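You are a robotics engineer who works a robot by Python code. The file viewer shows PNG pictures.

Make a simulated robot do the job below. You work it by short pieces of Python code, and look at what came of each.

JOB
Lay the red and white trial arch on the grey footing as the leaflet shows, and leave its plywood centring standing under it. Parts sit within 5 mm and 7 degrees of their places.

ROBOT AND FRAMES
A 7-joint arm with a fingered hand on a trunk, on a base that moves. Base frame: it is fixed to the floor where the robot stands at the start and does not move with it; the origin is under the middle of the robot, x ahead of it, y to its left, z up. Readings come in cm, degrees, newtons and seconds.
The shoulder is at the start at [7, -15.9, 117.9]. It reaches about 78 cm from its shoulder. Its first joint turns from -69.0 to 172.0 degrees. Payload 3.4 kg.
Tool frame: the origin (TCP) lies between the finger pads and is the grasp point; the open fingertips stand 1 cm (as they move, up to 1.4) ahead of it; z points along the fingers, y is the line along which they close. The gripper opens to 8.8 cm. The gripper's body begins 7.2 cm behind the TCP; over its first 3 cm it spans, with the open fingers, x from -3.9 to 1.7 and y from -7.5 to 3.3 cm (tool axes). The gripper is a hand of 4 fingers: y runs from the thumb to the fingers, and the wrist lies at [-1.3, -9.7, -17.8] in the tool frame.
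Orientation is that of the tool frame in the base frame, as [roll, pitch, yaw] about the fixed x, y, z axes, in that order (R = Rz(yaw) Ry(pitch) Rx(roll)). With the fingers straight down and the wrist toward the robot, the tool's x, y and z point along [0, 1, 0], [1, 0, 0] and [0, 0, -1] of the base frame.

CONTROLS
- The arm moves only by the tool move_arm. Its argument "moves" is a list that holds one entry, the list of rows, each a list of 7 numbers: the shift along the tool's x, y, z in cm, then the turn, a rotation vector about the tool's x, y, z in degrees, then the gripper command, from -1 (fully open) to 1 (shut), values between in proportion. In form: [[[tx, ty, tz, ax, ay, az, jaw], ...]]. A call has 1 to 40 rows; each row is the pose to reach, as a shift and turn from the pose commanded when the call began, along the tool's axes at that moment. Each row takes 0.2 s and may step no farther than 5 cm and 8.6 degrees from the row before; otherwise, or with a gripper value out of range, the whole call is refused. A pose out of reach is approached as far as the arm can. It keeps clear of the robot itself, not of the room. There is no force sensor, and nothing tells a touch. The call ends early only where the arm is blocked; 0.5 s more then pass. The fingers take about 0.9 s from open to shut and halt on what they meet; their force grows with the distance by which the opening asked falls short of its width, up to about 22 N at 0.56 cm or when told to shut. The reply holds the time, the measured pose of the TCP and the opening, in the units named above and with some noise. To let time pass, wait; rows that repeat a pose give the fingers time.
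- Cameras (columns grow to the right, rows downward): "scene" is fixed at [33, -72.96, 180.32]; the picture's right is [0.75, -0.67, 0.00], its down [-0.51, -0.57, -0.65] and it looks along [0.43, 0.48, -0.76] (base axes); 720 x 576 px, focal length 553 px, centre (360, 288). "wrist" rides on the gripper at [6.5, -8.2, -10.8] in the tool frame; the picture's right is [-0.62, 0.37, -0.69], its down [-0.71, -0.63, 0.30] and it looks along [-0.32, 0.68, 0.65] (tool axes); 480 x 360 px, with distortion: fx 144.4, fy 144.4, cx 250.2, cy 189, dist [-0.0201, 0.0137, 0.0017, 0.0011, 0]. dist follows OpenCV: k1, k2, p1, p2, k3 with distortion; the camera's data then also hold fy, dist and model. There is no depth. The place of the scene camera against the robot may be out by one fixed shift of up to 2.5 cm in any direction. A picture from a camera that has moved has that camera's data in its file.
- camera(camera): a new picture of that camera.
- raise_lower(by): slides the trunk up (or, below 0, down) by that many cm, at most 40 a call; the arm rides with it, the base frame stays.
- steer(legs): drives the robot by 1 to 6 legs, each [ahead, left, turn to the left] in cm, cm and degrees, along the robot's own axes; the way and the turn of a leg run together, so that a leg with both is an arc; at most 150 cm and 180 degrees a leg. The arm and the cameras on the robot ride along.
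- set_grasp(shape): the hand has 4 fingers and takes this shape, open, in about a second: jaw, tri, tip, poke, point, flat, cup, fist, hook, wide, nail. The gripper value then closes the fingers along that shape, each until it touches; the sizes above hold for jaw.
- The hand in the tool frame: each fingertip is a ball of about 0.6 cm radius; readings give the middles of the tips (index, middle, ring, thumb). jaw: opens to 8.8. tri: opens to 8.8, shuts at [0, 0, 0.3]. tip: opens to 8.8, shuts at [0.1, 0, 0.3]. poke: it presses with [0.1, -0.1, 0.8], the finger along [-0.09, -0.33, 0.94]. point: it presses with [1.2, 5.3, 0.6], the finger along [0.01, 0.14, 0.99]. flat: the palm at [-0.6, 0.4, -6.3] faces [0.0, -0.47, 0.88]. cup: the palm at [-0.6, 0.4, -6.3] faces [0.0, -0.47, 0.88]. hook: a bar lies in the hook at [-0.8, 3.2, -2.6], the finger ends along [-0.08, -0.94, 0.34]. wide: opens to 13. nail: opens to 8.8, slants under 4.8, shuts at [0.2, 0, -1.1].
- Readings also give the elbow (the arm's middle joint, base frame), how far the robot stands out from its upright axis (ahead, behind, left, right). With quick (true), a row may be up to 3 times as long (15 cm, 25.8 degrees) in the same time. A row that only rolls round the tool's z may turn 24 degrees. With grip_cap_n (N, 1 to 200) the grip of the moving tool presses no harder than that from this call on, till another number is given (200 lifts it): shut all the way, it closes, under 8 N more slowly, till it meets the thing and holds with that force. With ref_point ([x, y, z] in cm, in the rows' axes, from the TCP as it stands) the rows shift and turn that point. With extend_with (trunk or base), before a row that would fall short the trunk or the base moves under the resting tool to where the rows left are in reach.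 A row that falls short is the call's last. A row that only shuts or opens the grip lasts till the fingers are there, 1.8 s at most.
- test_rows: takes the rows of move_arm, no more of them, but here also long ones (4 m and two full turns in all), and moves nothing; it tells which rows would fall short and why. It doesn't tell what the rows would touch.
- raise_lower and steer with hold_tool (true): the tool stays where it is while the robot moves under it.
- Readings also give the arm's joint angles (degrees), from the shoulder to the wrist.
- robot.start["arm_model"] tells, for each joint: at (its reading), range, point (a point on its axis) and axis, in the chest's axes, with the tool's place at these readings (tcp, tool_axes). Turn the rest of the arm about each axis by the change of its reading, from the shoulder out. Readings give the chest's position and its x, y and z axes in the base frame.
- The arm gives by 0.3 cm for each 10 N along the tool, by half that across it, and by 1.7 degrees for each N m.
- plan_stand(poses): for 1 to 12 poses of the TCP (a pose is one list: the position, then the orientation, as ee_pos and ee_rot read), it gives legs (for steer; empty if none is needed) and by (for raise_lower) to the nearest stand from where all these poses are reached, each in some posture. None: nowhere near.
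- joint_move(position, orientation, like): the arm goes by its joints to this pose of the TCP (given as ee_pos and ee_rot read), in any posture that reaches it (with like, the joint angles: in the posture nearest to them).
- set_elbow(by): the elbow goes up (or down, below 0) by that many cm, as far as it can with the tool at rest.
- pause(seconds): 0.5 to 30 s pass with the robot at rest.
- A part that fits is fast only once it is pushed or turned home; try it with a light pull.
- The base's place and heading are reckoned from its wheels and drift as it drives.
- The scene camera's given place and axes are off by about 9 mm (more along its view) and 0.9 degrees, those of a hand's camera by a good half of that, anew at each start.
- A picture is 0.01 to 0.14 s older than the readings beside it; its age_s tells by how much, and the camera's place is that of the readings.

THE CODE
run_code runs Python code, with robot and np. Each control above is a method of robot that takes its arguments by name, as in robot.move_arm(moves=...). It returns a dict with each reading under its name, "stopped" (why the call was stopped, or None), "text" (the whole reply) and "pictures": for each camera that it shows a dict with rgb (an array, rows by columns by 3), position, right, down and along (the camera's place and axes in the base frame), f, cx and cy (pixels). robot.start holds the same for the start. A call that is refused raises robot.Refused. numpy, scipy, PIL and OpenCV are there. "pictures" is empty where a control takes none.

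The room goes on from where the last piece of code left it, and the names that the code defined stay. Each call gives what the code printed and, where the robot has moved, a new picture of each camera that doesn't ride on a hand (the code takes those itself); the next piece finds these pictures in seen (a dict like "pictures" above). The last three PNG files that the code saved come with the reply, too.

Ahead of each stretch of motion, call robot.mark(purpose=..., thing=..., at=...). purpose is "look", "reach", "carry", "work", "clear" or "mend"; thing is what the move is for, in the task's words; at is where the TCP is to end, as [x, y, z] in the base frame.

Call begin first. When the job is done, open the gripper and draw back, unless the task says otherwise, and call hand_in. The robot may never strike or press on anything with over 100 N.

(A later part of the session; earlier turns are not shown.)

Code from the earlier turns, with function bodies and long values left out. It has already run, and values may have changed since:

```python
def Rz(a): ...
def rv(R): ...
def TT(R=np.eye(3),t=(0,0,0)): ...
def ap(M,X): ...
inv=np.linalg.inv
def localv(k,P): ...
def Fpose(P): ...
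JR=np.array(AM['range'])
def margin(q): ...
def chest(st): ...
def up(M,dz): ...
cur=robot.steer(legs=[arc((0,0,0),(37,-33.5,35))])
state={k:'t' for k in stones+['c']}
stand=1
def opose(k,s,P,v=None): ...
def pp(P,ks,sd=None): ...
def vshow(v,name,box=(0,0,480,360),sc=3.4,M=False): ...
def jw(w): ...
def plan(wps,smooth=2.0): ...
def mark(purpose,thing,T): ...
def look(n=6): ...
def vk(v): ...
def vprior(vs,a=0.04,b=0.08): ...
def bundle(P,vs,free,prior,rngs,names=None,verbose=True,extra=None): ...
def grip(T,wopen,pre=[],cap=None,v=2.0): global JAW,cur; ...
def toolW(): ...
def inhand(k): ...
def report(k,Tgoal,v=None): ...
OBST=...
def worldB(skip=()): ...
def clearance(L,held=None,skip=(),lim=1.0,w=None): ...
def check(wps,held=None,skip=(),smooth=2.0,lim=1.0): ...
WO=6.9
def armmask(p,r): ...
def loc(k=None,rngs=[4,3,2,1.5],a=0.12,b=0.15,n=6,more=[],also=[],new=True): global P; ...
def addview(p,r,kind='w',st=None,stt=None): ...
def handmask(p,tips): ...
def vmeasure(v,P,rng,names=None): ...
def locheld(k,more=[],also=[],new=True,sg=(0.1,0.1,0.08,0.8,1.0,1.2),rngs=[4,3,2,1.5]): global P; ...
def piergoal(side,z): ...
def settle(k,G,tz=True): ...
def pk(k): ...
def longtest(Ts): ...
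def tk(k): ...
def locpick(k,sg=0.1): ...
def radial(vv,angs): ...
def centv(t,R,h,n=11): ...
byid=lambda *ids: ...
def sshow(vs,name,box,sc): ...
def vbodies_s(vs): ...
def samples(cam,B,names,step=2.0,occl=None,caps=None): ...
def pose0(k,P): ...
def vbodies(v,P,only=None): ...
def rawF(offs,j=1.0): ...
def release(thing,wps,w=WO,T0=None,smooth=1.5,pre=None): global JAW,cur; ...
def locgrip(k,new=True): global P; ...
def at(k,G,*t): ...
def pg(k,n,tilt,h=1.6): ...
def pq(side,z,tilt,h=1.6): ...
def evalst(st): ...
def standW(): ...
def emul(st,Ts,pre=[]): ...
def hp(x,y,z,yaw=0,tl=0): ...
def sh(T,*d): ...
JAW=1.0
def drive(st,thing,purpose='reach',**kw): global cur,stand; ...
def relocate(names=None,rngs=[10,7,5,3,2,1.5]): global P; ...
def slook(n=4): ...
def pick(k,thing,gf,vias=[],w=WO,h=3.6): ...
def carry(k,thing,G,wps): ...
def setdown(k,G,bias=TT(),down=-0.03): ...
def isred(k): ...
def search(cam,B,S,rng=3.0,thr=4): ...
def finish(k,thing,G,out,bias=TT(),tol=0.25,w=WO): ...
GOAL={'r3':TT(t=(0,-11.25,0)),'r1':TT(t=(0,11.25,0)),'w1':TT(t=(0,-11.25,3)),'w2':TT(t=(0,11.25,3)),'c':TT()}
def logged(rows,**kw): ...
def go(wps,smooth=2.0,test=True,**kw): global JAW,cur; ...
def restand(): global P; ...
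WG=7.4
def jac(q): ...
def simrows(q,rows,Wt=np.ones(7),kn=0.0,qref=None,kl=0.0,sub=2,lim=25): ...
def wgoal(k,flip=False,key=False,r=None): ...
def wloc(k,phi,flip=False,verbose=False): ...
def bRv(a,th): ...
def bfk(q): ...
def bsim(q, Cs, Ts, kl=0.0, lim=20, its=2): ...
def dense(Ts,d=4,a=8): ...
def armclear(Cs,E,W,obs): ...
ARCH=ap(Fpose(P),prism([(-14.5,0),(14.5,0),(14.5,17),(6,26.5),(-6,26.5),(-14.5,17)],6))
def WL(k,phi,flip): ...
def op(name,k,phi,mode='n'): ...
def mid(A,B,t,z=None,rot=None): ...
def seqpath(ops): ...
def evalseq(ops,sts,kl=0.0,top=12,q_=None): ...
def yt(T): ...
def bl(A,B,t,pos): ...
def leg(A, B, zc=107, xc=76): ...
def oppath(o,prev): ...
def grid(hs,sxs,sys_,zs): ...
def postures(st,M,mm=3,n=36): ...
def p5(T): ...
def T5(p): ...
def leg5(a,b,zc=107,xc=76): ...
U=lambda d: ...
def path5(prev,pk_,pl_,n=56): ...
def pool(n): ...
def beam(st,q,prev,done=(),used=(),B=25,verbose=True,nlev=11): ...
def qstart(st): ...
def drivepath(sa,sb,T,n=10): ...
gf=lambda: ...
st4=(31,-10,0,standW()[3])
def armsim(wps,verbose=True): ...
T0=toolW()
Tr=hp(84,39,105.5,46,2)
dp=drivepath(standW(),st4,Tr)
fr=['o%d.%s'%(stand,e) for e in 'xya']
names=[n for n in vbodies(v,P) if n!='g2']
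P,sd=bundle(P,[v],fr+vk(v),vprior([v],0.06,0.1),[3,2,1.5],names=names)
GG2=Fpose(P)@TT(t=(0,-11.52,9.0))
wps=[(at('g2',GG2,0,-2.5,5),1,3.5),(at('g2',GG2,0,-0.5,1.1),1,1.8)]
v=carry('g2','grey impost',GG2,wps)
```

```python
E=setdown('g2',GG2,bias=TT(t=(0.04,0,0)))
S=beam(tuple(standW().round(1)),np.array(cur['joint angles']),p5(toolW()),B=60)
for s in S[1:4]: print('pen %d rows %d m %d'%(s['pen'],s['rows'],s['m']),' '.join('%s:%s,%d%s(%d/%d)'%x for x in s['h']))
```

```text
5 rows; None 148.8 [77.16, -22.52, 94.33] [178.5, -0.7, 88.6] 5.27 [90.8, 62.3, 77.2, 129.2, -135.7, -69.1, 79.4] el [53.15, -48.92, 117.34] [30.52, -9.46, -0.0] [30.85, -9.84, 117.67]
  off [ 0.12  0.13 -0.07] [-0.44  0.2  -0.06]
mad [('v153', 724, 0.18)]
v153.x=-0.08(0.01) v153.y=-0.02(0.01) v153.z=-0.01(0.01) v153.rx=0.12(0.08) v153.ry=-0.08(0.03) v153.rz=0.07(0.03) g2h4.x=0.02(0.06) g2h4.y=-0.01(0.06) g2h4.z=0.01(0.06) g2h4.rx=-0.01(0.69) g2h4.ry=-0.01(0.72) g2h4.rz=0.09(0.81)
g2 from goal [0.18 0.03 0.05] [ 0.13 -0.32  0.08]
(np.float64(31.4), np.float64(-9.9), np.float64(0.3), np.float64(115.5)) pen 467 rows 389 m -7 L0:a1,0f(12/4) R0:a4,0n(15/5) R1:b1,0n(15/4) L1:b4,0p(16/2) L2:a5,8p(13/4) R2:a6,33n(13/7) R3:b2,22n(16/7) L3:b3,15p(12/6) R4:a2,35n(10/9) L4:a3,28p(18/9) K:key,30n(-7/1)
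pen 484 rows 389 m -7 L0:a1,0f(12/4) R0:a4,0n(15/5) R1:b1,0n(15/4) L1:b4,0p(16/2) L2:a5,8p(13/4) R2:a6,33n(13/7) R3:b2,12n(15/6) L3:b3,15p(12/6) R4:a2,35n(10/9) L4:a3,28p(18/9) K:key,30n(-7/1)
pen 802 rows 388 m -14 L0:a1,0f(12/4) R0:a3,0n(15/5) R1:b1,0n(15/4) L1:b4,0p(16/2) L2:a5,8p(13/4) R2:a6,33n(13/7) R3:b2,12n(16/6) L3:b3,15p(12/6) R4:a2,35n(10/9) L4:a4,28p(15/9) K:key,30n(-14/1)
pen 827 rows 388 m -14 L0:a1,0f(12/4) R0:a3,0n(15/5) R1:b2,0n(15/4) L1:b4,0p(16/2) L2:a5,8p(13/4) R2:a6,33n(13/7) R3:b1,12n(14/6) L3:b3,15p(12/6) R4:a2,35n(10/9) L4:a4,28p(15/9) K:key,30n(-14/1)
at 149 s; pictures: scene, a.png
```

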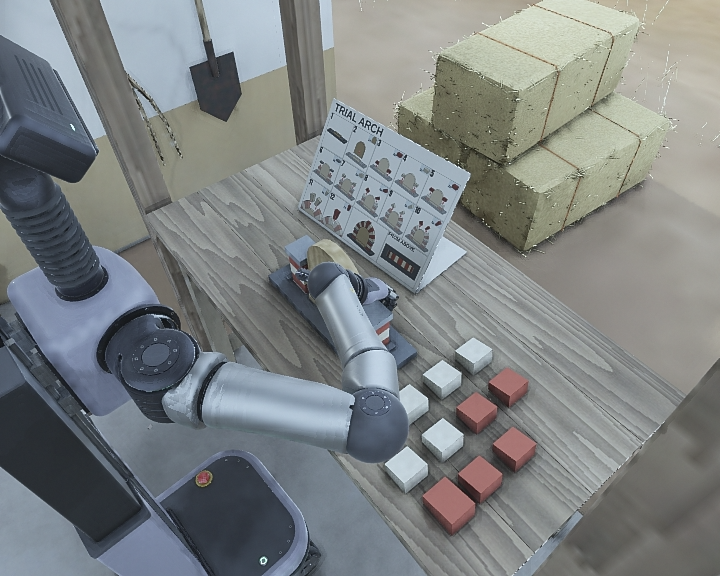

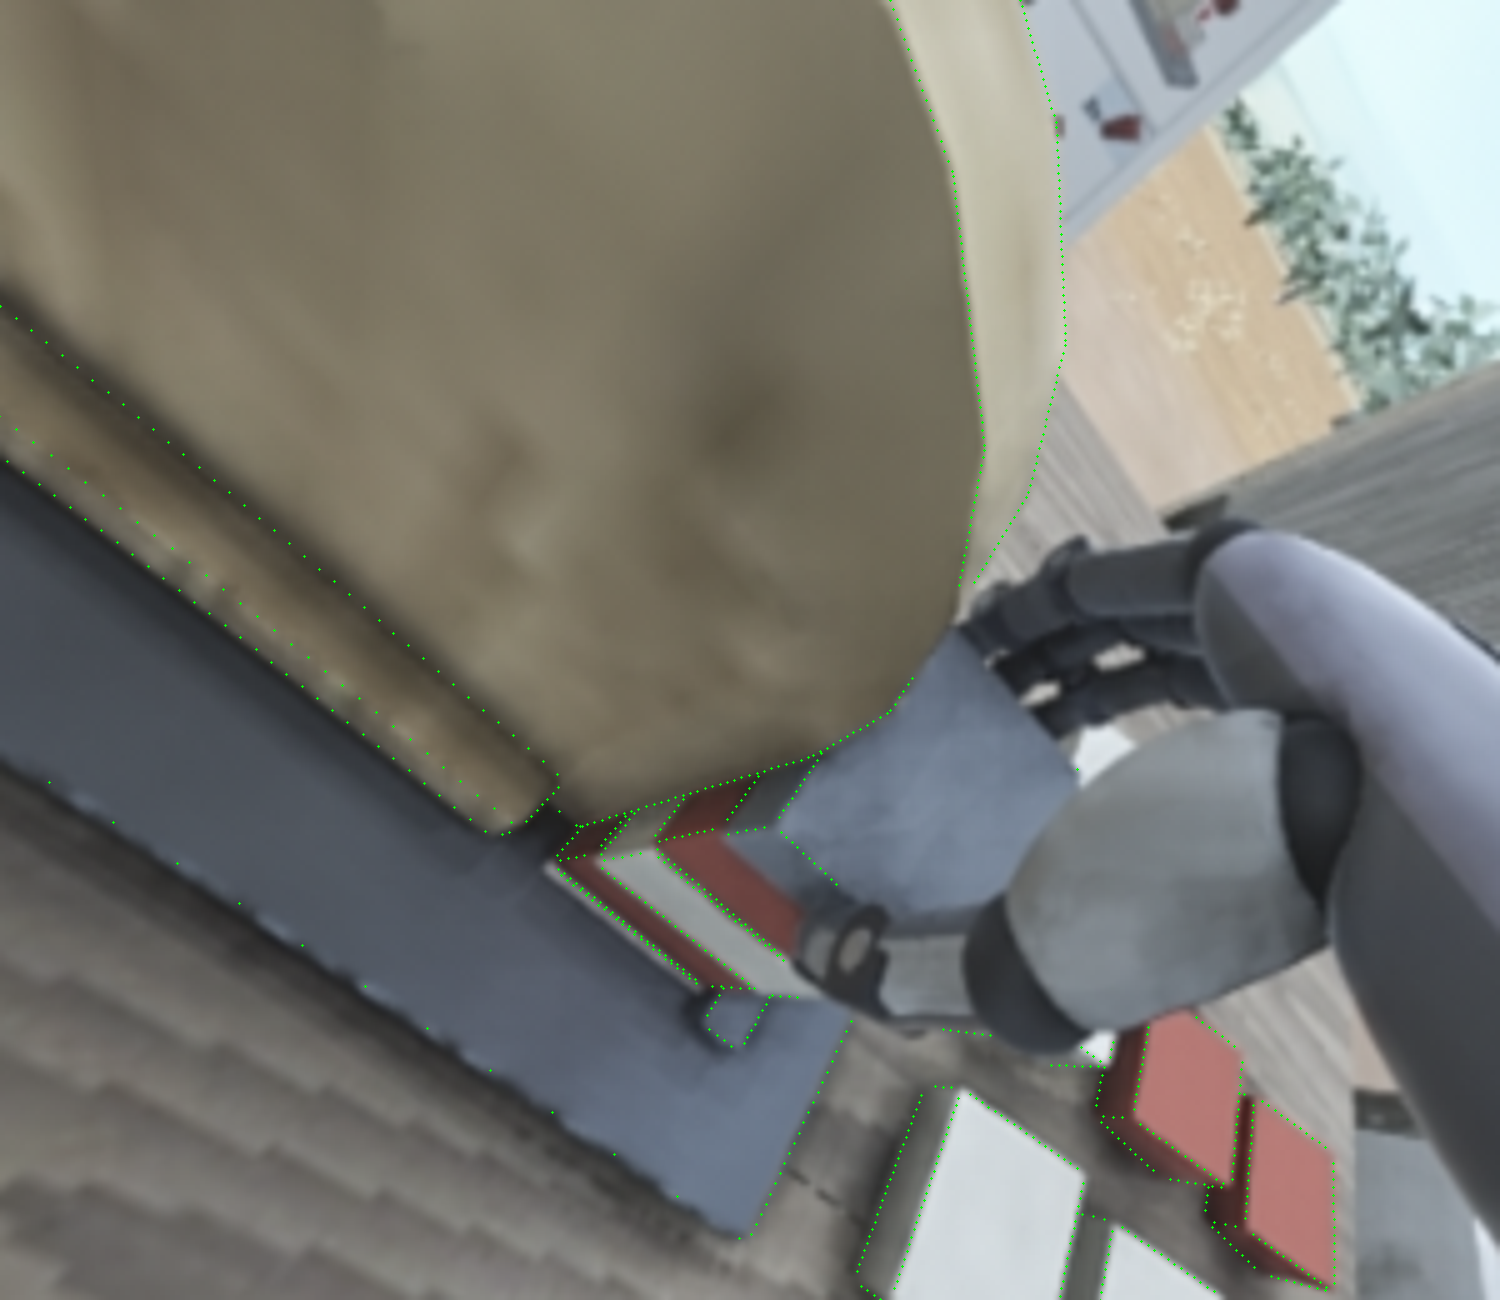

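```python
def wps5(prev,pk_,pl_):
    s=prev+U(4); A=pk_+U(6); B=pl_+U(3)
    return [s]+leg5(s,A)+[A,pk_,A]+leg5(A,B)+[B,pl_]
def seq5(hs,prev):
    W=[]
    for h in hs:
        o=op(*h[:4]); a,b=p5(o['pick']),p5(o['place']); W+=wps5(prev,a,b); prev=b
    return W
h=S[0]['h']; W=seq5(h[:3],p5(toolW())); print(len(W),longtest(list(T5(W))))
W=seq5([('R0','a4',0,'n'),('L0','a1',0,'f'),('L1','b4',0,'p')],p5(toolW()))[:36]; print(len(W),longtest(list(T5(W[:33]))))
def simseq(hs,q,prev,st=None,show=(-1,)):
    C=chest(st or standW())
    for h in hs:
        o=op(*h[:4]); a,b=p5(o['pick']),p5(o['place']); pth,r=path5(prev,a,b); Q_,E_,W_,ER_=bsim(q[None],C[None],T5(pth)); Q_=Q_[:,0]
        m=np.minimum(Q_-JR[:,0],JR[:,1]-Q_); i,j=np.unravel_index(m.argmin(),m.shape)
        print(h[:4],'min',m.min().round(0),'joint',j+1,'at',pth[i].round(0),'q',Q_[i].round(0),'end',Q_[-1].round(0),'el',E_[-1,0].round(0),'err',ER_.max().round(1)); q=Q_[-1]; prev=b
    return q
simseq(h,np.array(cur['joint angles']),p5(toolW()))
o=op('K','key',30); postures(tuple(standW()),o['pick'],5,24); print(); postures(tuple(standW()),o['place'],3,24)
```

```text
32 every row is in reach
33 every row is in reach
('L0', 'a1', 0, 'f') min 13.0 joint 6 at [ 65. -38.  89. 171.   0.] q [  89.   71.   75.  104.  -70. -102. -138.] end [ 109.    9.   66.  103. -115.  -71.  105.] el [ 65. -28. 123.] err 0.0
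('R0', 'a4', 0, 'n') min 15.0 joint 4 at [ 78. -22.  96.  -3.   0.] q [ 115.   58.   60.  129. -124.  -66.   84.] end [ 113.   57.   58.  128. -127.  -65.   86.] el [ 55. -48. 121.] err 0.0
('R1', 'b1', 0, 'n') min 15.0 joint 4 at [ 78. -22.  97.  -3.   0.] q [ 116.   58.   60.  129. -121.  -67.   83.] end [ 116.   43.   60.  125. -120.  -81.   84.] el [ 59. -43. 124.] err 0.0
('L1', 'b4', 0, 'p') min 16.0 joint 6 at [ 79.  -3. 100. 177. -16.] q [  99.    7.   77.   55.  -38.  -99. -135.] end [  96.    7.   76.   55.  -39.  -97. -136.] el [ 66. -26. 118.] err 0.0
('L2', 'a5', 8, 'p') min 14.0 joint 4 at [ 68. -37.  94.  38.   0.] q [124. 111.  56. 130. -89. -60. -18.] end [  99.   15.   76.   62.  -34.  -93. -140.] el [ 66. -30. 119.] err 0.0
('R2', 'a6', 33, 'n') min 13.0 joint 4 at [ 77. -27. 102.  -3.   9.] q [ 116.   77.   70.  131. -111.  -64.   66.] end [ 115.   55.   69.  128. -116.  -73.   81.] el [ 56. -47. 122.] err 0.0
('R3', 'b2', 22, 'n') min 17.0 joint 4 at [ 78. -20. 102.  -3.   0.] q [ 116.   55.   71.  127. -113.  -74.   80.] end [ 121.   29.   64.  118. -109.  -91.   81.] el [ 61. -37. 128.] err 0.0
('L3', 'b3', 15, 'p') min 13.0 joint 4 at [ 76. -32. 102.  -3. -11.] q [ 128.   74.   58.  131. -117.  -77.   60.] end [ 102.   23.   73.   69.  -27.  -90. -148.] el [ 65. -34. 120.] err 0.0
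('R4', 'a2', 35, 'n') min 11.0 joint 4 at [ 76. -28.  99.  -3.   7.] q [ 140.   75.   38.  133. -116.  -56.   70.] end [134.  14.  54. 112. -96. -82.  82.] el [ 60. -30. 133.] err 0.0
('L4', 'a3', 28, 'p') min 19.0 joint 6 at [ 79.  -9. 106. 177. -37.] q [ 100.   30.   84.   71.  -31.  -96. -145.] end [  98.   30.   83.   72.  -32.  -94. -147.] el [ 64. -37. 118.] err 0.0
('K', 'key', 30, 'n') min 0.0 joint 6 at [ 76. -20. 106.  -3. -37.] q [ 104.   34.   87.  121. -120. -115.   67.] end [ 111.    6.   73.   98. -114. -115.   67.] el [ 65. -26. 125.] err 2.4
    [  77.   27.  -62.   78.  127. -104.  -98.] m 11.0 el [ 61. -41. 109.]
    [  86.   32.  -56.   78.  114.  -96. -103.] m 19.0 el [ 61. -42. 112.]
    [  96.   38.  -50.   78.  102.  -87. -106.] m 28.0 el [ 59. -45. 116.]
    [ 105.   45.  -44.   78.   90.  -78. -107.] m 37.0 el [ 57. -47. 118.]
    [ 115.   52.  -40.   78.   78.  -69. -106.] m 46.0 el [ 54. -49. 120.]
    [ 125.   59.  -37.   78.   65.  -60. -103.] m 45.0 el [ 50. -51. 121.]
    [138.  67. -37.  78.  50. -52. -97.] m 32.0 el [ 47. -52. 121.]
    [157.  74. -44.  78.  32. -46. -88.] m 13.0 el [ 43. -53. 120.]
    [ -31.   51. -140.   78.  -78.  -68.  -31.] m 7.0 el [ 32. -49. 101.]
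    [ -21.   44. -135.   78.  -90.  -78.  -30.] m 12.0 el [ 34. -47.  97.]
    [ -12.   38. -130.   78. -102.  -87.  -31.] m 17.0 el [ 36. -45.  95.]
    [  -3.   32. -124.   78. -114.  -96.  -34.] m 19.0 el [ 39. -42.  93.]
    [   7.   27. -117.   78. -126. -104.  -38.] m 11.0 el [ 43. -41.  92.]
    [ 77.  27. -62.  78. -53. 104.  82.] m 11.0 el [ 61. -41. 109.]
    [ 86.  32. -56.  78. -66.  96.  77.] m 19.0 el [ 61. -42. 112.]
    [ 96.  38. -50.  78. -78.  87.  74.] m 28.0 el [ 59. -45. 116.]
    [105.  45. -44.  78. -90.  78.  73.] m 37.0 el [ 57. -47. 118.]
    [ 115.   52.  -40.   78. -102.   69.   74.] m 46.0 el [ 54. -49. 120.]
    [ 125.   59.  -37.   78. -115.   60.   77.] m 45.0 el [ 50. -51. 121.]
    [ 138.   67.  -37.   78. -130.   52.   83.] m 32.0 el [ 47. -52. 121.]
    [ 157.   74.  -44.   78. -148.   46.   92.] m 13.0 el [ 43. -53. 120.]
    [ -31.   51. -140.   78.  102.   68.  149.] m 7.0 el [ 32. -49. 101.]
    [ -21.   44. -135.   78.   90.   78.  150.] m 12.0 el [ 34. -47.  97.]
    [ -12.   38. -130.   78.   78.   87.  149.] m 17.0 el [ 36. -45.  95.]
    [  -3.   32. -124.   78.   66.   96.  146.] m 19.0 el [ 39. -42.  93.]
    [   7.   27. -117.   78.   54.  104.  142.] m 11.0 el [ 43. -41.  92.]
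    [-23. 106. 136.  78.  32. -46. -88.] m 11.0 el [ 43. -53. 120.]
    [ 14. 100. 112.  78.  11. -43. -75.] m 35.0 el [ 39. -54. 118.]
    [ 72. 100.  66.  78. -11. -43. -62.] m 47.0 el [ 36. -54. 115.]
    [107. 106.  43.  78. -31. -46. -50.] m 41.0 el [ 34. -53. 112.]
    [125. 113.  37.  78. -49. -52. -40.] m 34.0 el [ 32. -52. 108.]
    [138. 121.  37.  78. -64. -60. -34.] m 26.0 el [ 32. -51. 104.]
    [149. 129.  40.  78. -78. -68. -31.] m 18.0 el [ 32. -49. 101.]
    [159. 136.  45.  78. -90. -78. -30.] m 11.0 el [ 34. -47.  97.]
    [ -23.  106.  136.   78. -148.   46.   92.] m 11.0 el [ 43. -53. 120.]
    [107. 106.  43.  78. 149.  46. 130.] m 15.0 el [ 34. -53. 112.]
    [125. 113.  37.  78. 131.  52. 140.] m 32.0 el [ 32. -52. 108.]
    [138. 121.  37.  78. 116.  60. 146.] m 26.0 el [ 32. -51. 104.]
    [149. 129.  40.  78. 102.  68. 149.] m 18.0 el [ 32. -49. 101.]
    [159. 136.  45.  78.  90.  78. 150.] m 11.0 el [ 34. -47.  97.]

    [139. -12.  45.  98. -82. -85.  71.] m 11.0 el [ 58. -18. 135.]
    [131.  -4.  53.  98. -92. -96.  72.] m 19.0 el [ 61. -21. 132.]
    [ 121.    2.   63.   98. -103. -107.   70.] m 8.0 el [ 63. -24. 129.]
    [ 139.  -12.   45.   98.   98.   85. -109.] m 11.0 el [ 58. -18. 135.]
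    [ 131.   -4.   53.   98.   88.   96. -108.] m 19.0 el [ 61. -21. 132.]
    [ 121.    2.   63.   98.   77.  107. -110.] m 8.0 el [ 63. -24. 129.]
at 149 s; pictures: scene
```

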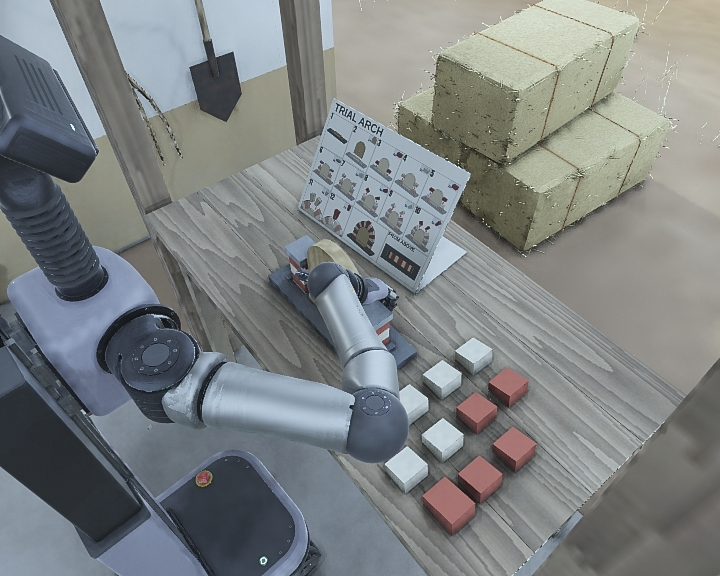

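```python
k='g2'; G=GG2
settle(k,G); GOAL[k]=inv(Fpose(P))@G; T0=toolW()
release('grey impost',[(sh(T0,0,-0.6,2.2),jw(WG),2.0),(TT(Rz(10)@T0[:3,:3],T0[:3,3]+[-0.8,-3,4.2]),jw(WO+0.2),3)],w=WG)
v=loc(more=pk(k)); report(k,G); vshow(v,'b.png',(60,70,360,330),4); restand()
```

```text
clear {}
None 151.3 [76.43, -25.63, 98.37] [178.8, -0.5, 98.6] 7.11 [97.4, 72.7, 78.8, 130.8, -123.0, -61.9, 58.8] el [48.8, -51.46, 118.54] [30.52, -9.45, -0.0] [30.84, -9.84, 117.67]
mad [('v154', 1000, 0.22)]
v154.x=-0.11(0.02) v154.y=0.02(0.02) v154.z=-0.07(0.01) v154.rx=0.06(0.07) v154.ry=-0.08(0.04) v154.rz=0.17(0.03) g2p.x=0.18(0.03) g2p.y=0.08(0.03) g2p.z=-0.00(0.03) g2p.rx=-0.00(0.15) g2p.ry=0.01(0.15) g2p.rz=0.95(0.55)
g2 from goal [ 0.18  0.08 -0.  ] [-0.    0.01  0.95]
o4.x=0.90(0.04) o4.y=-0.24(0.04) o4.a=0.24(0.06) o4.z=0.06(0.04)
at 151 s; pictures: scene, b.png
```

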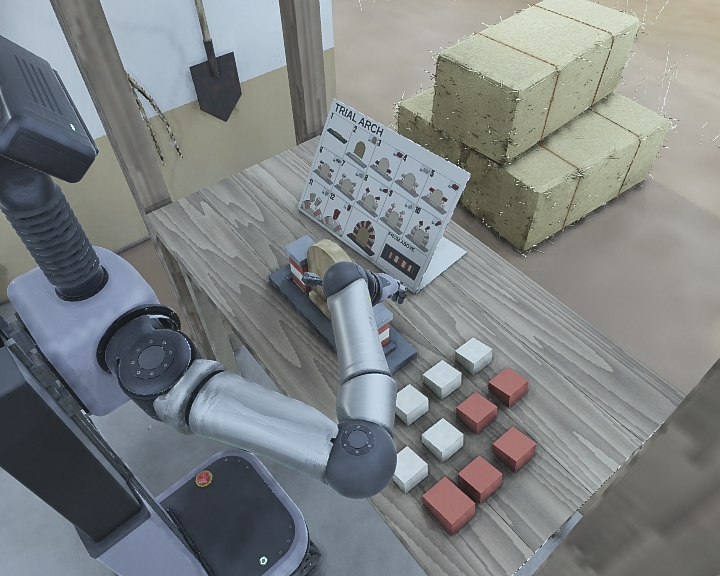

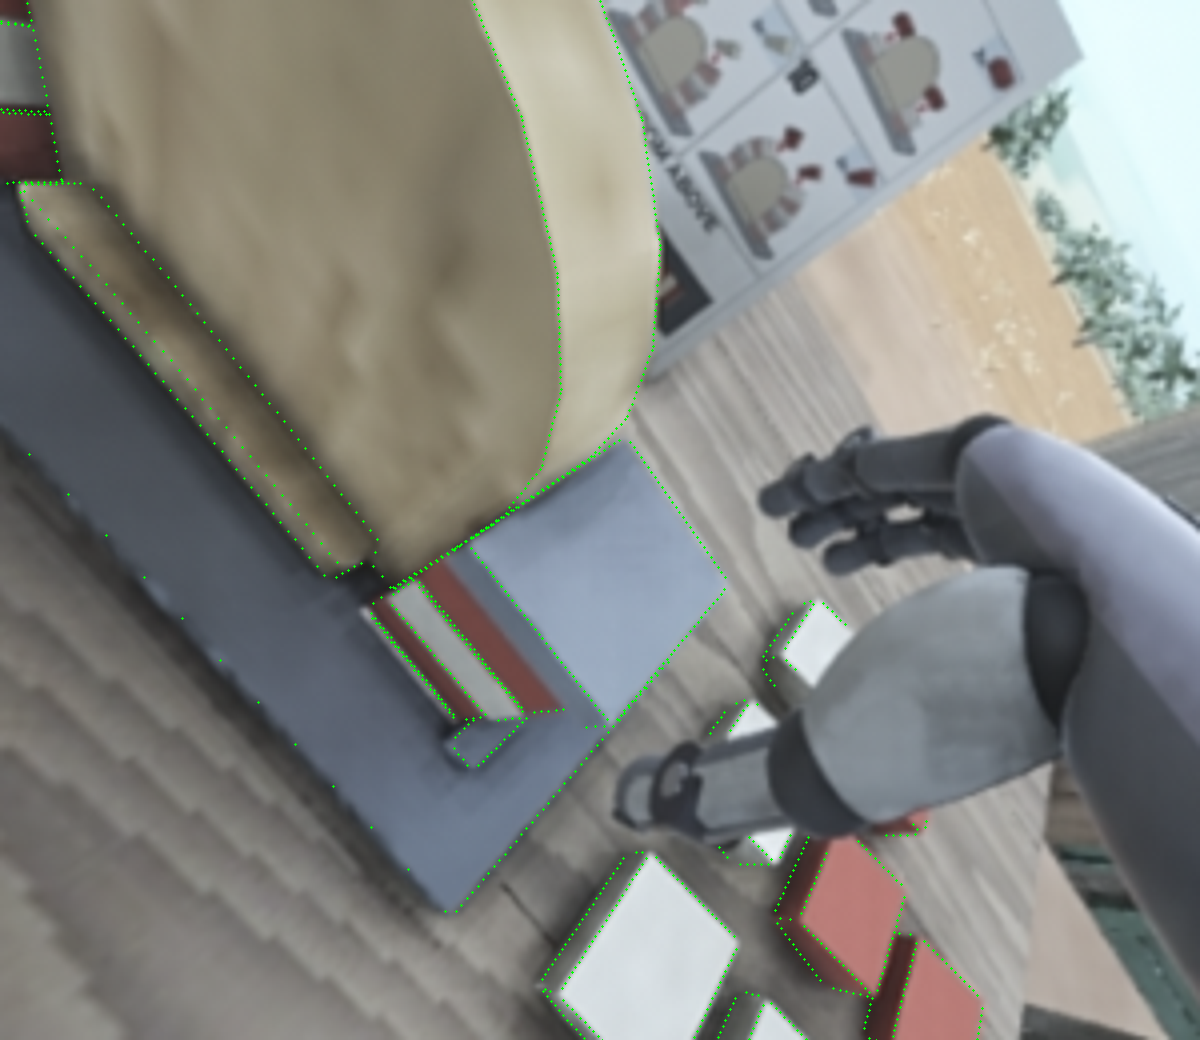

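```python
def archtop():
    return max(ap(opose(k,s,P),localv(k,P))[:,2].max() for k,s in state.items() if s=='p')
def reachvias(o,h=3.6,zc=None):
    a=p5(toolW()); A=p5(pose0(o['k'],P)@o['l'])+U(h+3)
    return [(T5(p),jw(WO),4) for p in leg5(a,A,zc or archtop()+3.5)]
def dry(wps,held=None,lim=1.5):
    armsim(wps); check(wps,held=held,lim=lim)
def wthing(k): return 'red keystone' if k=='key' else ('white wedge' if k[0]=='a' else 'red wedge')
def wpick(o,vias=None,h=3.6,run=True):
    k=o['k']; gf=lambda:pose0(k,P)@o['l']; vias=reachvias(o,h) if vias is None else vias; Tg=gf()
    dry(vias+[(up(Tg,h+3),jw(WO),4),(up(Tg,h),jw(WO),2.2),(Tg,jw(WO),1.6)])
    if run: return pick(k,wthing(k),gf,vias,WO,h)
o=op('L0','a1',5,'f'); print(o['l'][:3,3]); print(np.array([p5(w[0]) for w in reachvias(o)]).round(0)); wpick(o,run=False)
```

```text
[ 0.  -1.   1.6]
[[ 73. -30.  96.  64.  -1.]
 [ 69. -35.  93. 121.  -3.]]
arm {'leaf': 30.0, 'postR': 15.6, 'postL': 71.8, 'table': 14.2, 'arch': 10.6} margin 14.0 end [  82.   69.   70.   97.  -74.  -93. -153.] elbow [ 51. -51. 113.] min elbow z 113.0
26 every row is in reach
   {('tip', 'a1'): (0.71, 25), ('finger', 'a1'): (0.85, 25), ('thumb', 'a1'): (0.48, 25), ('thumb', 'a2'): (0.84, 25), ('tip', 'table'): (0.39, 25), ('finger', 'table'): (1.41, 25)}
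at 151 s; pictures: scene
```

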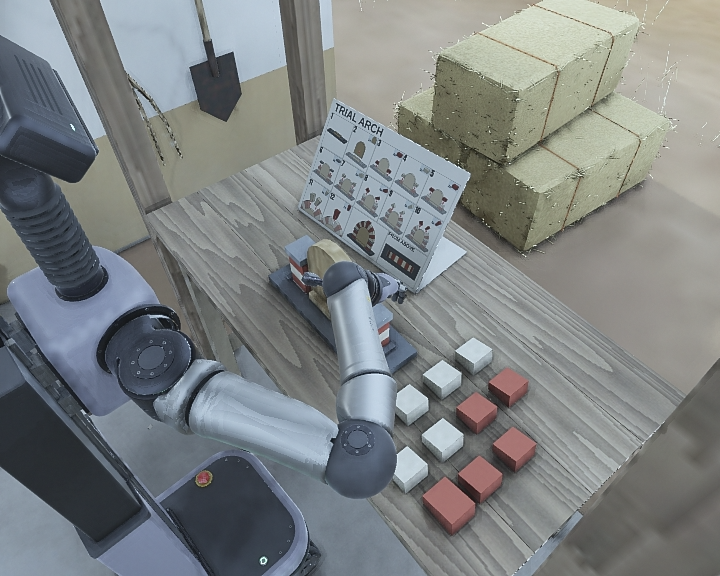

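```python
def wreach(o,vias=None,h=3.6):
    k=o['k']; vias=reachvias(o,h) if vias is None else vias; Tg=pose0(k,P)@o['l']
    wps=vias+[(up(Tg,h+3),jw(WO),4),(up(Tg,h),jw(WO),2.2)]
    Q_,cl=armsim(wps); rows,L=plan(wps); c=clearance([(toolW(),JAW)]+L,lim=1.2); print(c)
    if any(x[0]<0.45 for x in c.values()) or min(cl.values())<1: raise RuntimeError('too close')
    mark('reach',wthing(k),Tg); go(wps); v=locpick(k); Tg=pose0(k,P)@o['l']; d=(inv(toolW())@Tg); print('to go',(Tg[:3,3]-toolW()[:3,3]),rv(d[:3,:3]))
    vshow(v,'a.png',(60,70,400,350),4); return v
def wgrip(o):
    k=o['k']; Tg=pose0(k,P)@o['l']
    if np.linalg.norm(toolW()[:2,3]-Tg[:2,3])>0.9: raise RuntimeError('check')
    mark('reach',wthing(k),Tg); grip(Tg,WO,v=1.6); v=locgrip(k); vshow(v,'b.png',(120,140,360,330),5); print('grasp',inv(inhand(k))[:3,3],'planned',o['l'][:3,3]); return v
v=wreach(o)
```

```text
arm {'leaf': 31.6, 'postR': 15.6, 'postL': 71.7, 'table': 17.8, 'arch': 10.6} margin 14.0 end [  86.   72.   71.  101.  -72.  -98. -151.] elbow [ 50. -51. 114.] min elbow z 114.0
{('tip', 'a1'): (0.71, 23)}
24 rows; None 156.8 [63.77, -39.09, 87.22] [179.7, 5.0, -93.4] 6.95 [85.3, 72.4, 72.7, 102.0, -72.6, -98.4, -150.0] el [48.55, -51.24, 115.91] [30.52, -9.45, -0.0] [30.84, -9.96, 117.73]
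  off [ 0.05  0.15 -0.19] [-0.32 -0.07 -0.2 ]
mad [('v155', 511, 0.16)]
v155.x=0.04(0.01) v155.y=-0.10(0.01) v155.z=0.04(0.02) v155.rx=-0.10(0.11) v155.ry=0.13(0.09) v155.rz=-0.03(0.05) a1.x=65.00(0.03) a1.y=-38.34(0.03) a1.a=-3.40(0.51)
to go [ 0.07  0.13 -3.74] [ 0.42 -0.06  0.19]
at 157 s; pictures: scene, a.png
```

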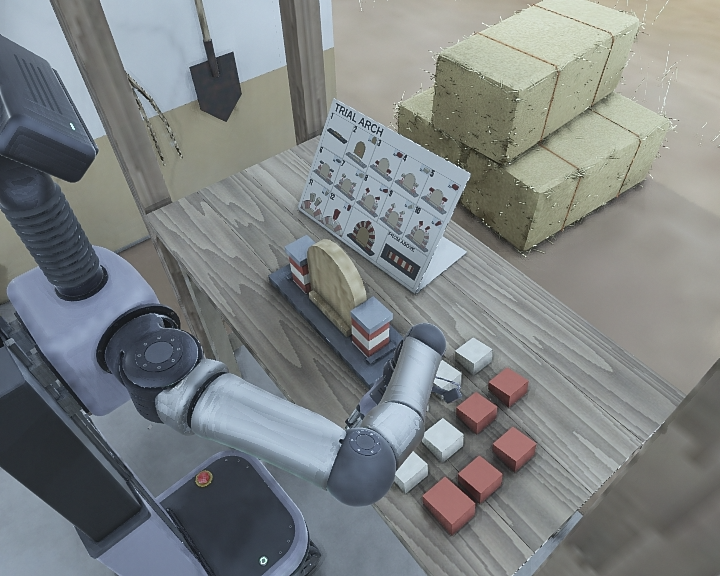

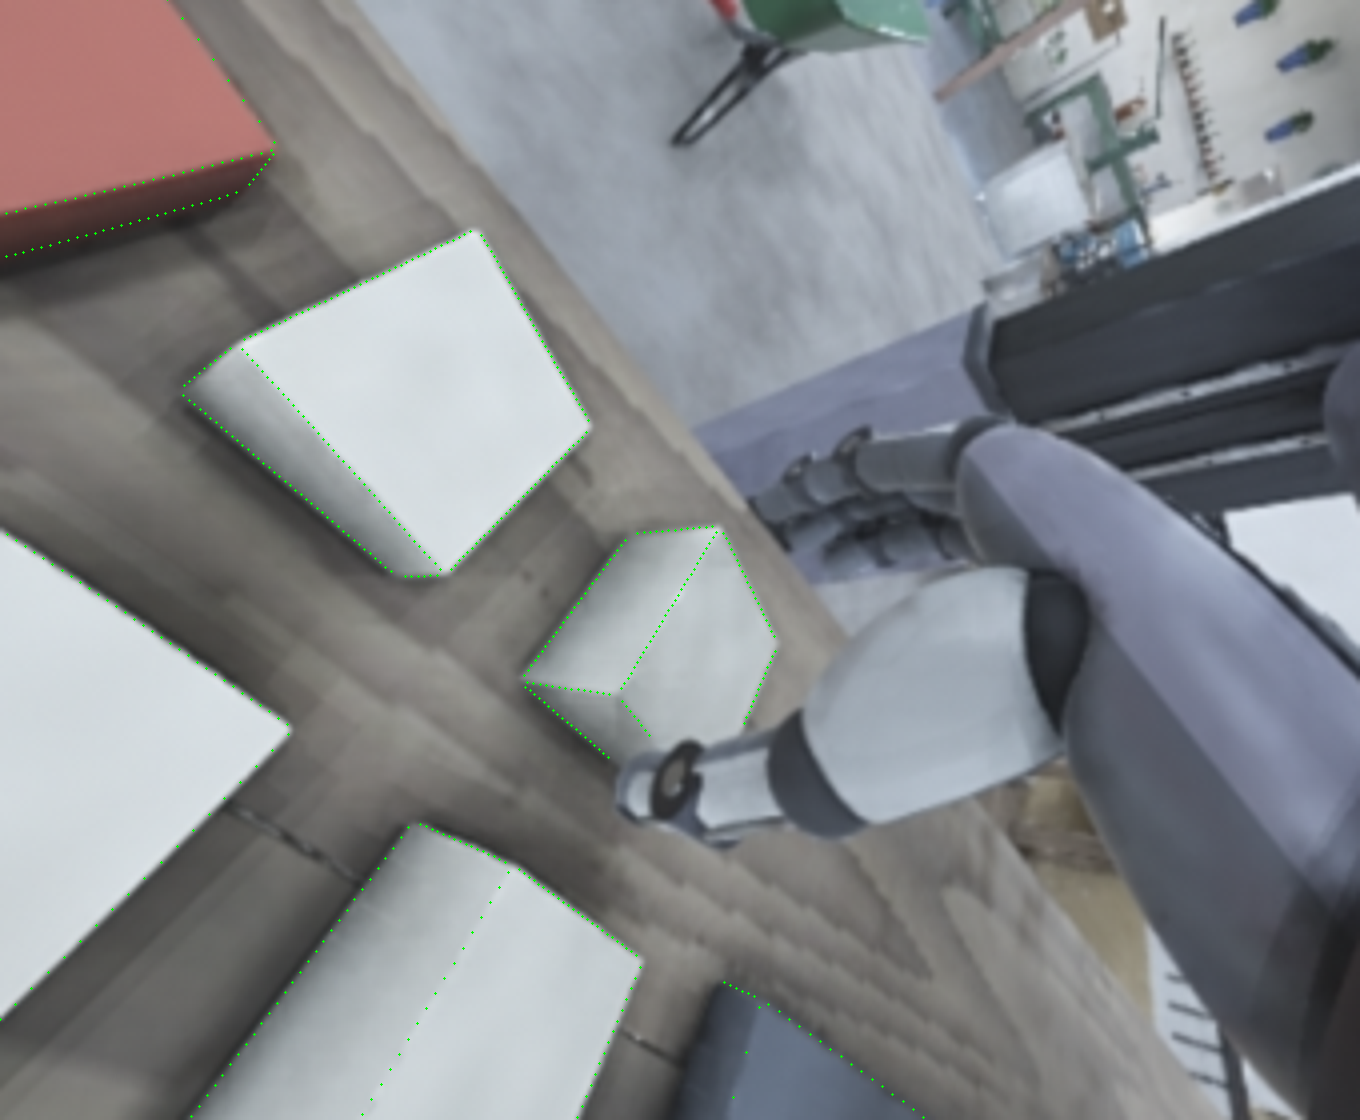

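```python
v=wgrip(o)
def wgoal2(o,r=11.29):
    n=o['name']; i=5 if n=='K' else int(n[1]); r=r+(0.85 if n=='K' else 0)
    if n[0]=='L' and o['mode']=='n': return wgoal(10-i,r=r)
    return wgoal(i,o['mode']!='n',r=r)
def carrywps(o,G,pre=(0,-0.55,1.1),lift=6,B=(0,-1.5,3.5),zc=None,xc=76):
    k=o['k']; T0=toolW(); A=p5(T0)+U(lift); Bp=p5(at(k,G,*B))
    return [(up(T0,2.5),1,2.0),(T5(A),1,3)]+[(T5(p),1,4) for p in leg5(A,Bp,zc or archtop()+5,xc)]+[(at(k,G,*B),1,4),(at(k,G,*pre),1,1.6)]
G=wgoal2(o); wps=carrywps(o,G); print(np.array([p5(w[0]) for w in wps]).round(0)); dry(wps,o['k'],2.5)
```

```text
None 159.4 [63.96, -38.98, 83.43] [-179.8, 5.2, -93.9] 4.96 [81.9, 69.4, 70.0, 98.4, -73.9, -92.2, -151.9] el [49.6, -50.87, 114.89] [30.52, -9.45, -0.0] [30.86, -9.96, 117.73]
[[0.49, 3.02, 0.32], [-0.96, 3.07, 0.26], [-2.27, 3.07, 0.08], [-0.01, -3.17, 0.23]]
  off [-0.26  0.06  0.01] [ 0.22 -0.15  0.33]
mad [('v156', 499, 0.17)]
v156.x=0.21(0.01) v156.y=-0.12(0.01) v156.z=0.10(0.02) v156.rx=-0.05(0.10) v156.ry=-0.03(0.09) v156.rz=-0.04(0.05) a1h.x=0.16(0.04) a1h.y=-0.04(0.03) a1h.z=0.03(0.04) a1h.rx=-0.17(0.30) a1h.ry=-0.04(0.40) a1h.rz=-0.93(0.42)
grasp [-0.08 -0.92  1.46] planned [ 0.  -1.   1.6]
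[[ 65. -39.  84. 176.  -5.]
 [ 65. -39.  87. 176.  -5.]
 [ 71. -26.  99. 115.  -5.]
 [ 76. -12. 106.  54.  -5.]
 [ 78.  -5. 104.  26.  -5.]
 [ 79.   2.  98.  -3.  -5.]
 [ 79.   1.  95.  -3.  -5.]]
arm {'leaf': 30.2, 'postR': 15.9, 'postL': 40.6, 'table': 14.7, 'arch': 6.4} margin 15.0 end [ 109.    5.   68.   99. -112.  -76.  100.] elbow [ 65. -26. 123.] min elbow z 113.0
28 every row is in reach
   {('tip', 'table'): (0.45, 0), ('HELD', 'table'): (-0.02, 0), ('finger', 'table'): (1.47, 0), ('thumb', 'table'): (1.7, 0), ('tip', 'a2'): (2.33, 2), ('thumb', 'a2'): (1.2, 0), ('HELD', 'g2'): (1.86, 8), ('HELD', 'c'): (0.65, 23), ('tip', 'c'): (1.43, 14), ('finger', 'c'): (2.05, 27), ('HELD', 'g1'): (1.13, 27), ('tip', 'g1'): (1.59, 27)}
at 159 s; pictures: scene, b.png
```

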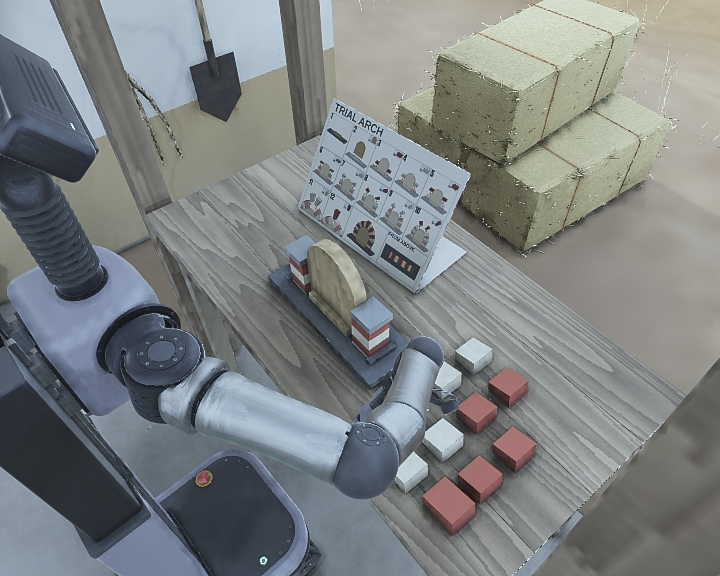

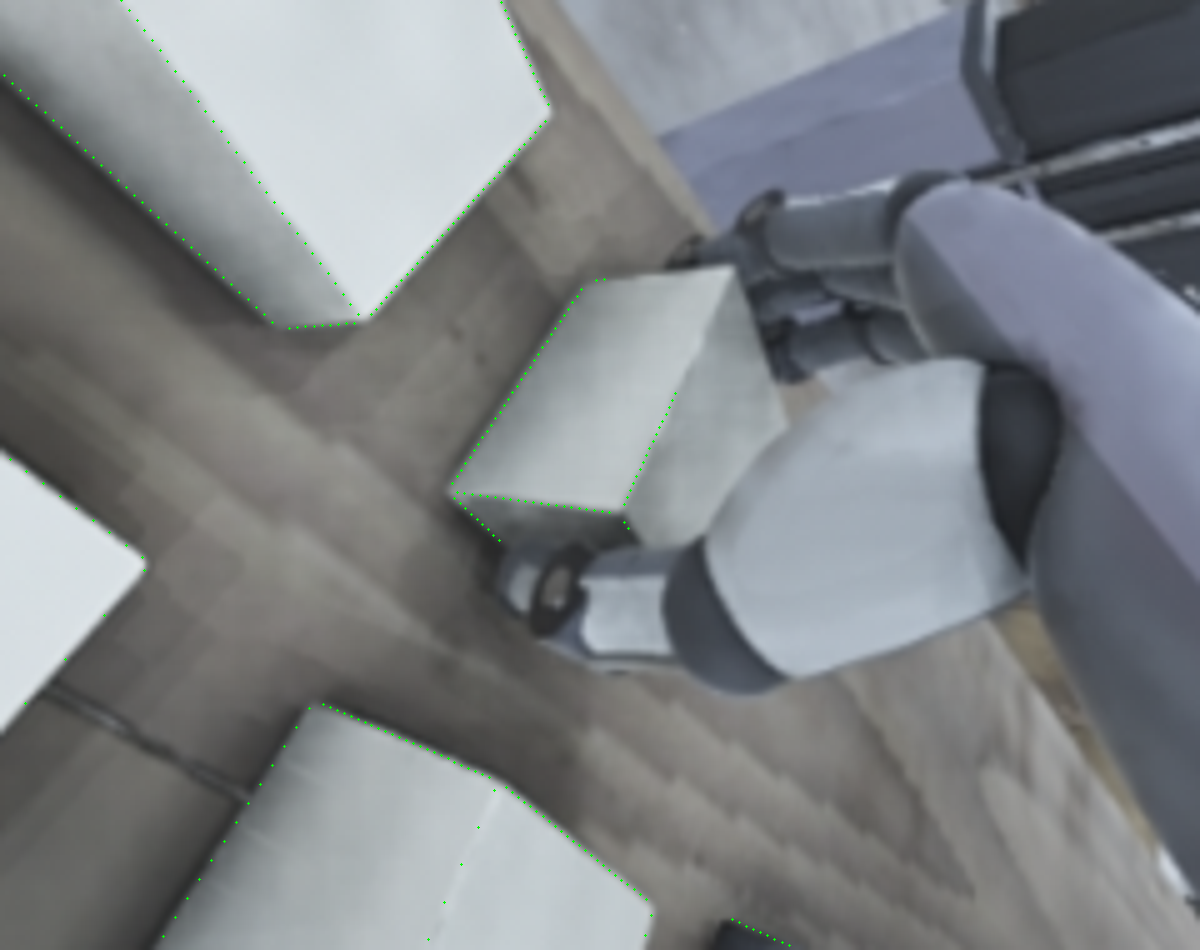

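```python
def clrrows(wps,held=None):
    rows,L=plan(wps); L=[(toolW(),JAW)]+L; out=[]
    for a,b in zip(L[:-1],L[1:]):
        c={kk:x for kk,x in clearance([a,b],held,lim=4).items() if kk[1]!='table'}
        kk=min(c,key=lambda z:c[z][0]) if c else None; out.append('%s>%s %.1f'%(kk[0][:2],kk[1],c[kk][0]) if c else '-')
    print(' | '.join(out))
def thru(a,b,pts,j=1,v=4,ts=None):
    X=np.array([a[:3]]+list(pts)+[b[:3]],float); t=np.cumsum(np.linalg.norm(np.diff(X,axis=0),axis=1)); t=t/t[-1] if ts is None else ts
    return [(T5(np.r_[p,a[3:]+(b[3:]-a[3:])*tt]),j,v) for p,tt in zip(pts,t)]
def carrywps(o,G,pts,pre=(0,-0.55,1.1),lift=6,B=(0,-2,3.5),ts=None):
    k=o['k']; T0=toolW(); A=p5(T0)+U(lift); Bp=p5(at(k,G,*B))
    return [(up(T0,2.5),1,2.0),(T5(A),1,3)]+thru(A,Bp,pts,ts=ts)+[(at(k,G,*B),1,4),(at(k,G,*pre),1,1.6)]
wps=carrywps(o,G,[(68,-28,99),(73,-15,106.5),(77,-3,105.5)],B=(0,-2.4,4.2)); dry(wps,o['k'],1); clrrows(wps,o['k'])
```

```text
arm {'leaf': 30.2, 'postR': 15.7, 'postL': 39.8, 'table': 14.6, 'arch': 6.5} margin 15.0 end [ 110.    5.   67.   99. -111.  -75.  100.] elbow [ 65. -25. 124.] min elbow z 113.0
29 every row is in reach
   {('tip', 'table'): (0.45, 0), ('HELD', 'table'): (-0.02, 0), ('HELD', 'c'): (0.77, 28)}
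th>a2 1.2 | th>a2 1.3 | th>a2 2.0 | ti>a2 2.4 | HE>a2 3.6 | - | - | HE>g2 3.9 | HE>g2 3.5 | HE>g2 3.4 | - | - | HE>c 3.2 | HE>c 2.6 | HE>c 2.7 | HE>c 3.0 | HE>c 3.4 | HE>c 3.8 | HE>c 3.6 | HE>c 3.4 | HE>c 3.2 | HE>c 3.2 | HE>c 2.7 | HE>c 2.4 | HE>c 2.4 | HE>c 2.6 | HE>c 1.8 | HE>c 1.0 | HE>c 0.8
at 159 s; pictures: scene
```

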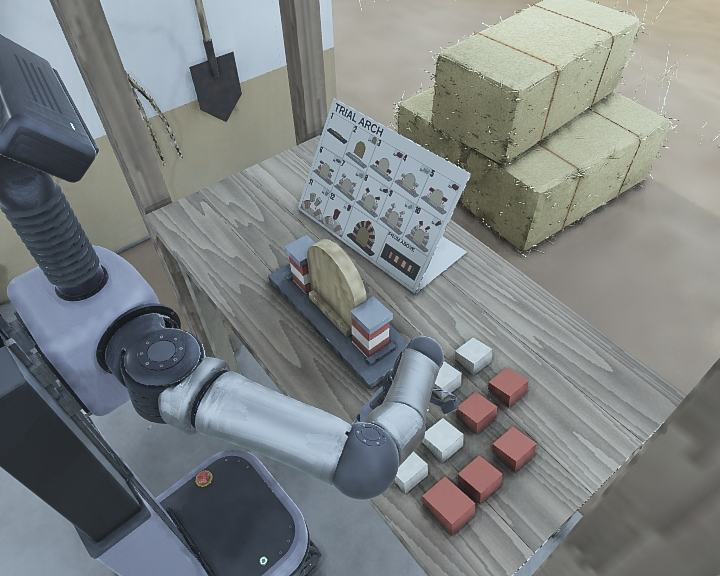

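```python
v=carry(o['k'],wthing(o['k']),G,wps)
```

```text
{('HELD', 'table'): (0.5, 0), ('HELD', 'c'): (0.77, 27)}
29 rows; None 165.7 [78.31, 0.98, 97.33] [-179.8, 5.5, 87.4] 4.82 [107.6, 5.2, 68.7, 99.6, -112.8, -77.8, 100.3] el [64.54, -25.18, 125.3] [30.52, -9.45, -0.0] [31.06, -9.88, 117.87]
  off [ 0.08 -0.26 -0.12] [-0.02 -0.08 -0.4 ]
mad [('v157', 713, 0.22)]
v157.x=-0.16(0.02) v157.y=0.02(0.02) v157.z=0.11(0.03) v157.rx=0.03(0.08) v157.ry=-0.01(0.07) v157.rz=0.10(0.05) a1h2.x=0.01(0.05) a1h2.y=0.06(0.03) a1h2.z=-0.02(0.05) a1h2.rx=-1.30(0.43) a1h2.ry=0.18(0.50) a1h2.rz=-0.18(0.40)
a1 from goal [ 0.25 -0.4   1.1 ] [-1.22  0.15  0.12]
at 166 s; pictures: scene, a.png
```

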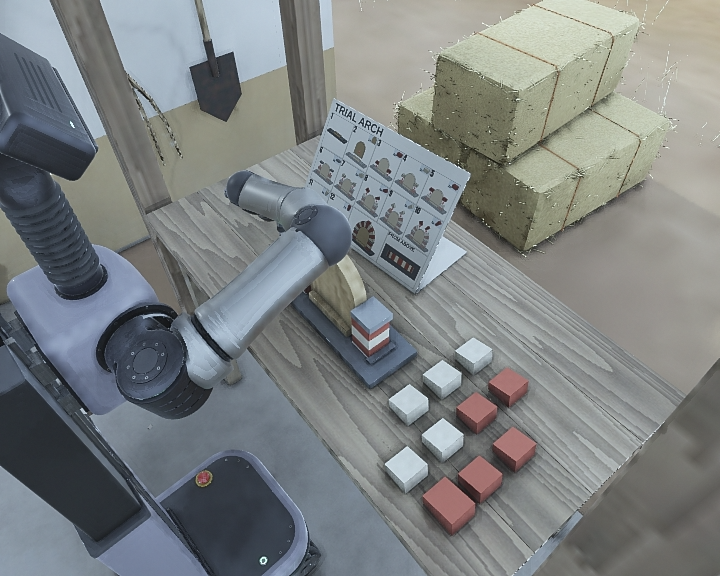

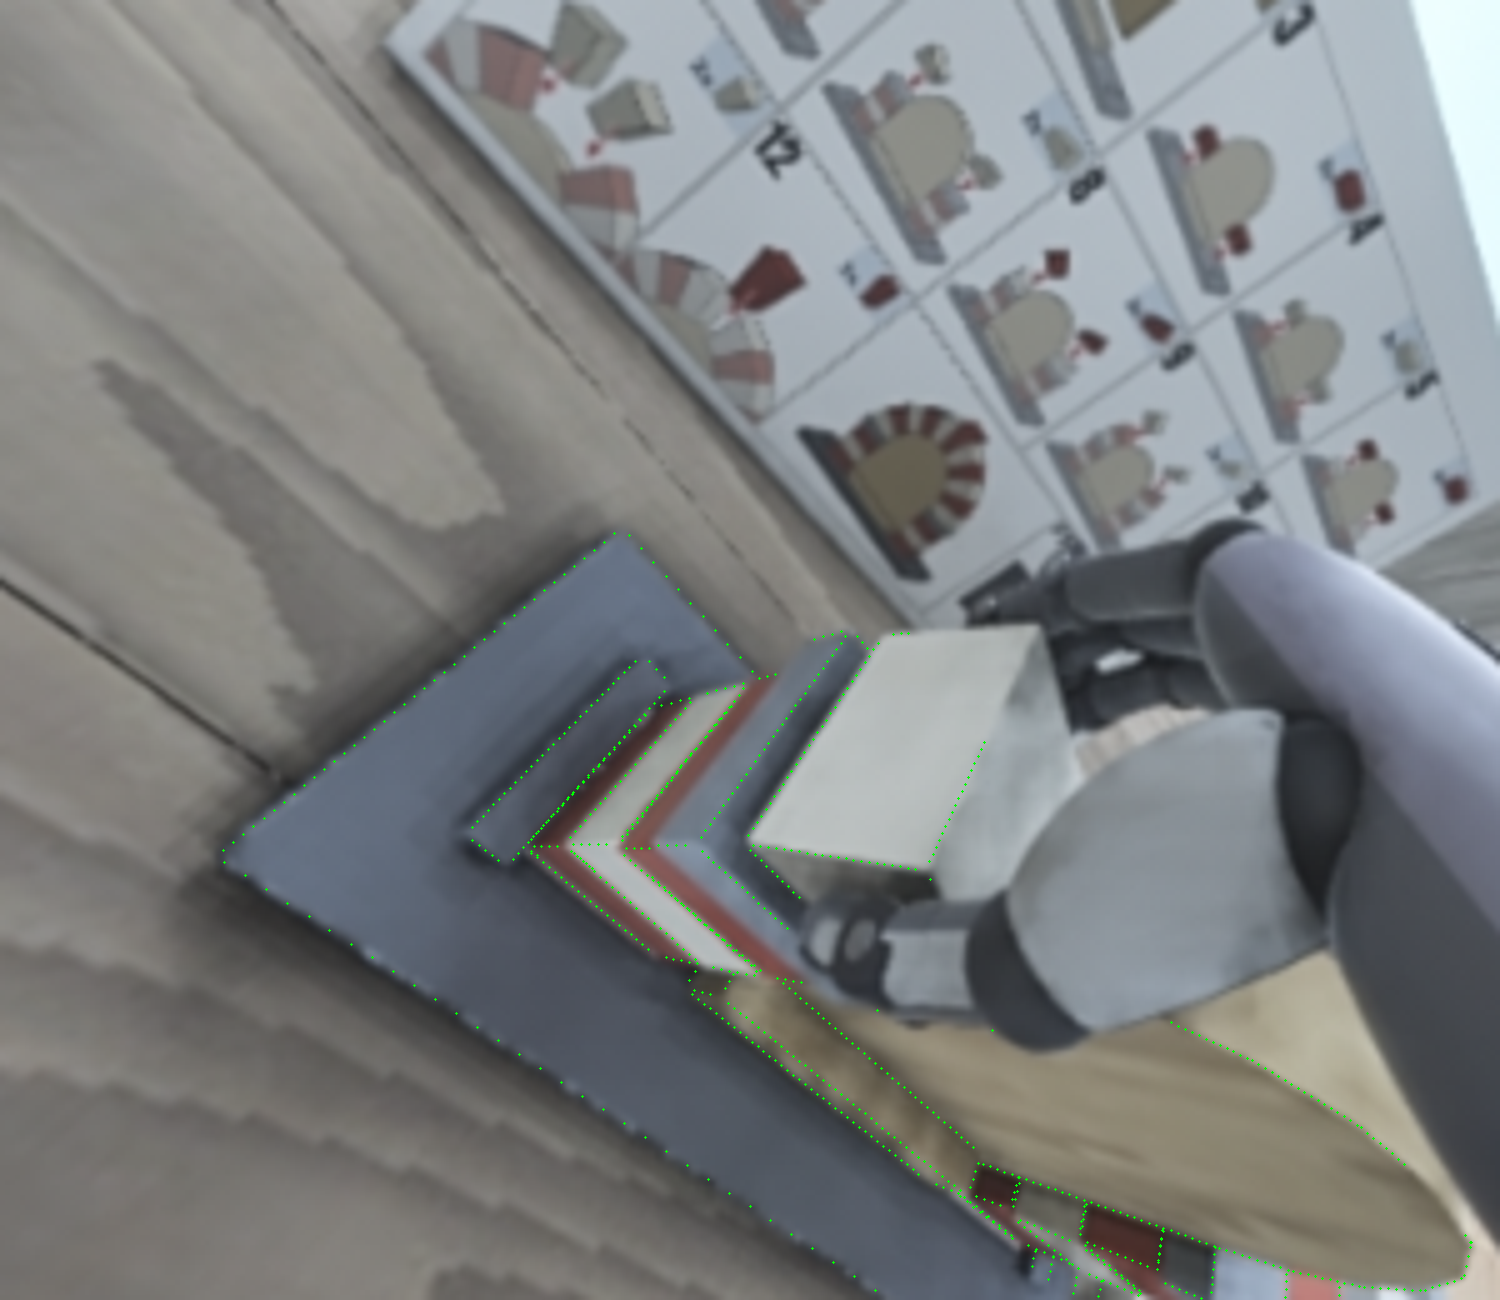

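```python
E=setdown(o['k'],G)
```

```text
5 rows; None 167.5 [78.46, 0.6, 96.17] [-179.9, 6.6, 87.1] 4.87 [106.8, 4.4, 67.1, 98.5, -113.5, -77.5, 100.5] el [64.97, -25.02, 124.79] [30.52, -9.45, -0.0] [31.02, -9.87, 117.88]
  off [0.08 0.02 0.11] [-0.19  0.18  0.31]
mad [('v158', 740, 0.22)]
v158.x=-0.06(0.02) v158.y=0.07(0.02) v158.z=-0.08(0.04) v158.rx=-0.07(0.08) v158.ry=-0.11(0.07) v158.rz=0.04(0.05) a1h3.x=-0.07(0.05) a1h3.y=0.05(0.03) a1h3.z=-0.03(0.05) a1h3.rx=0.64(0.46) a1h3.ry=-0.29(0.51) a1h3.rz=0.68(0.42)
a1 from goal [-0.16  0.03 -0.09] [ 0.56 -0.    0.36]
at 168 s; pictures: scene, a.png
```

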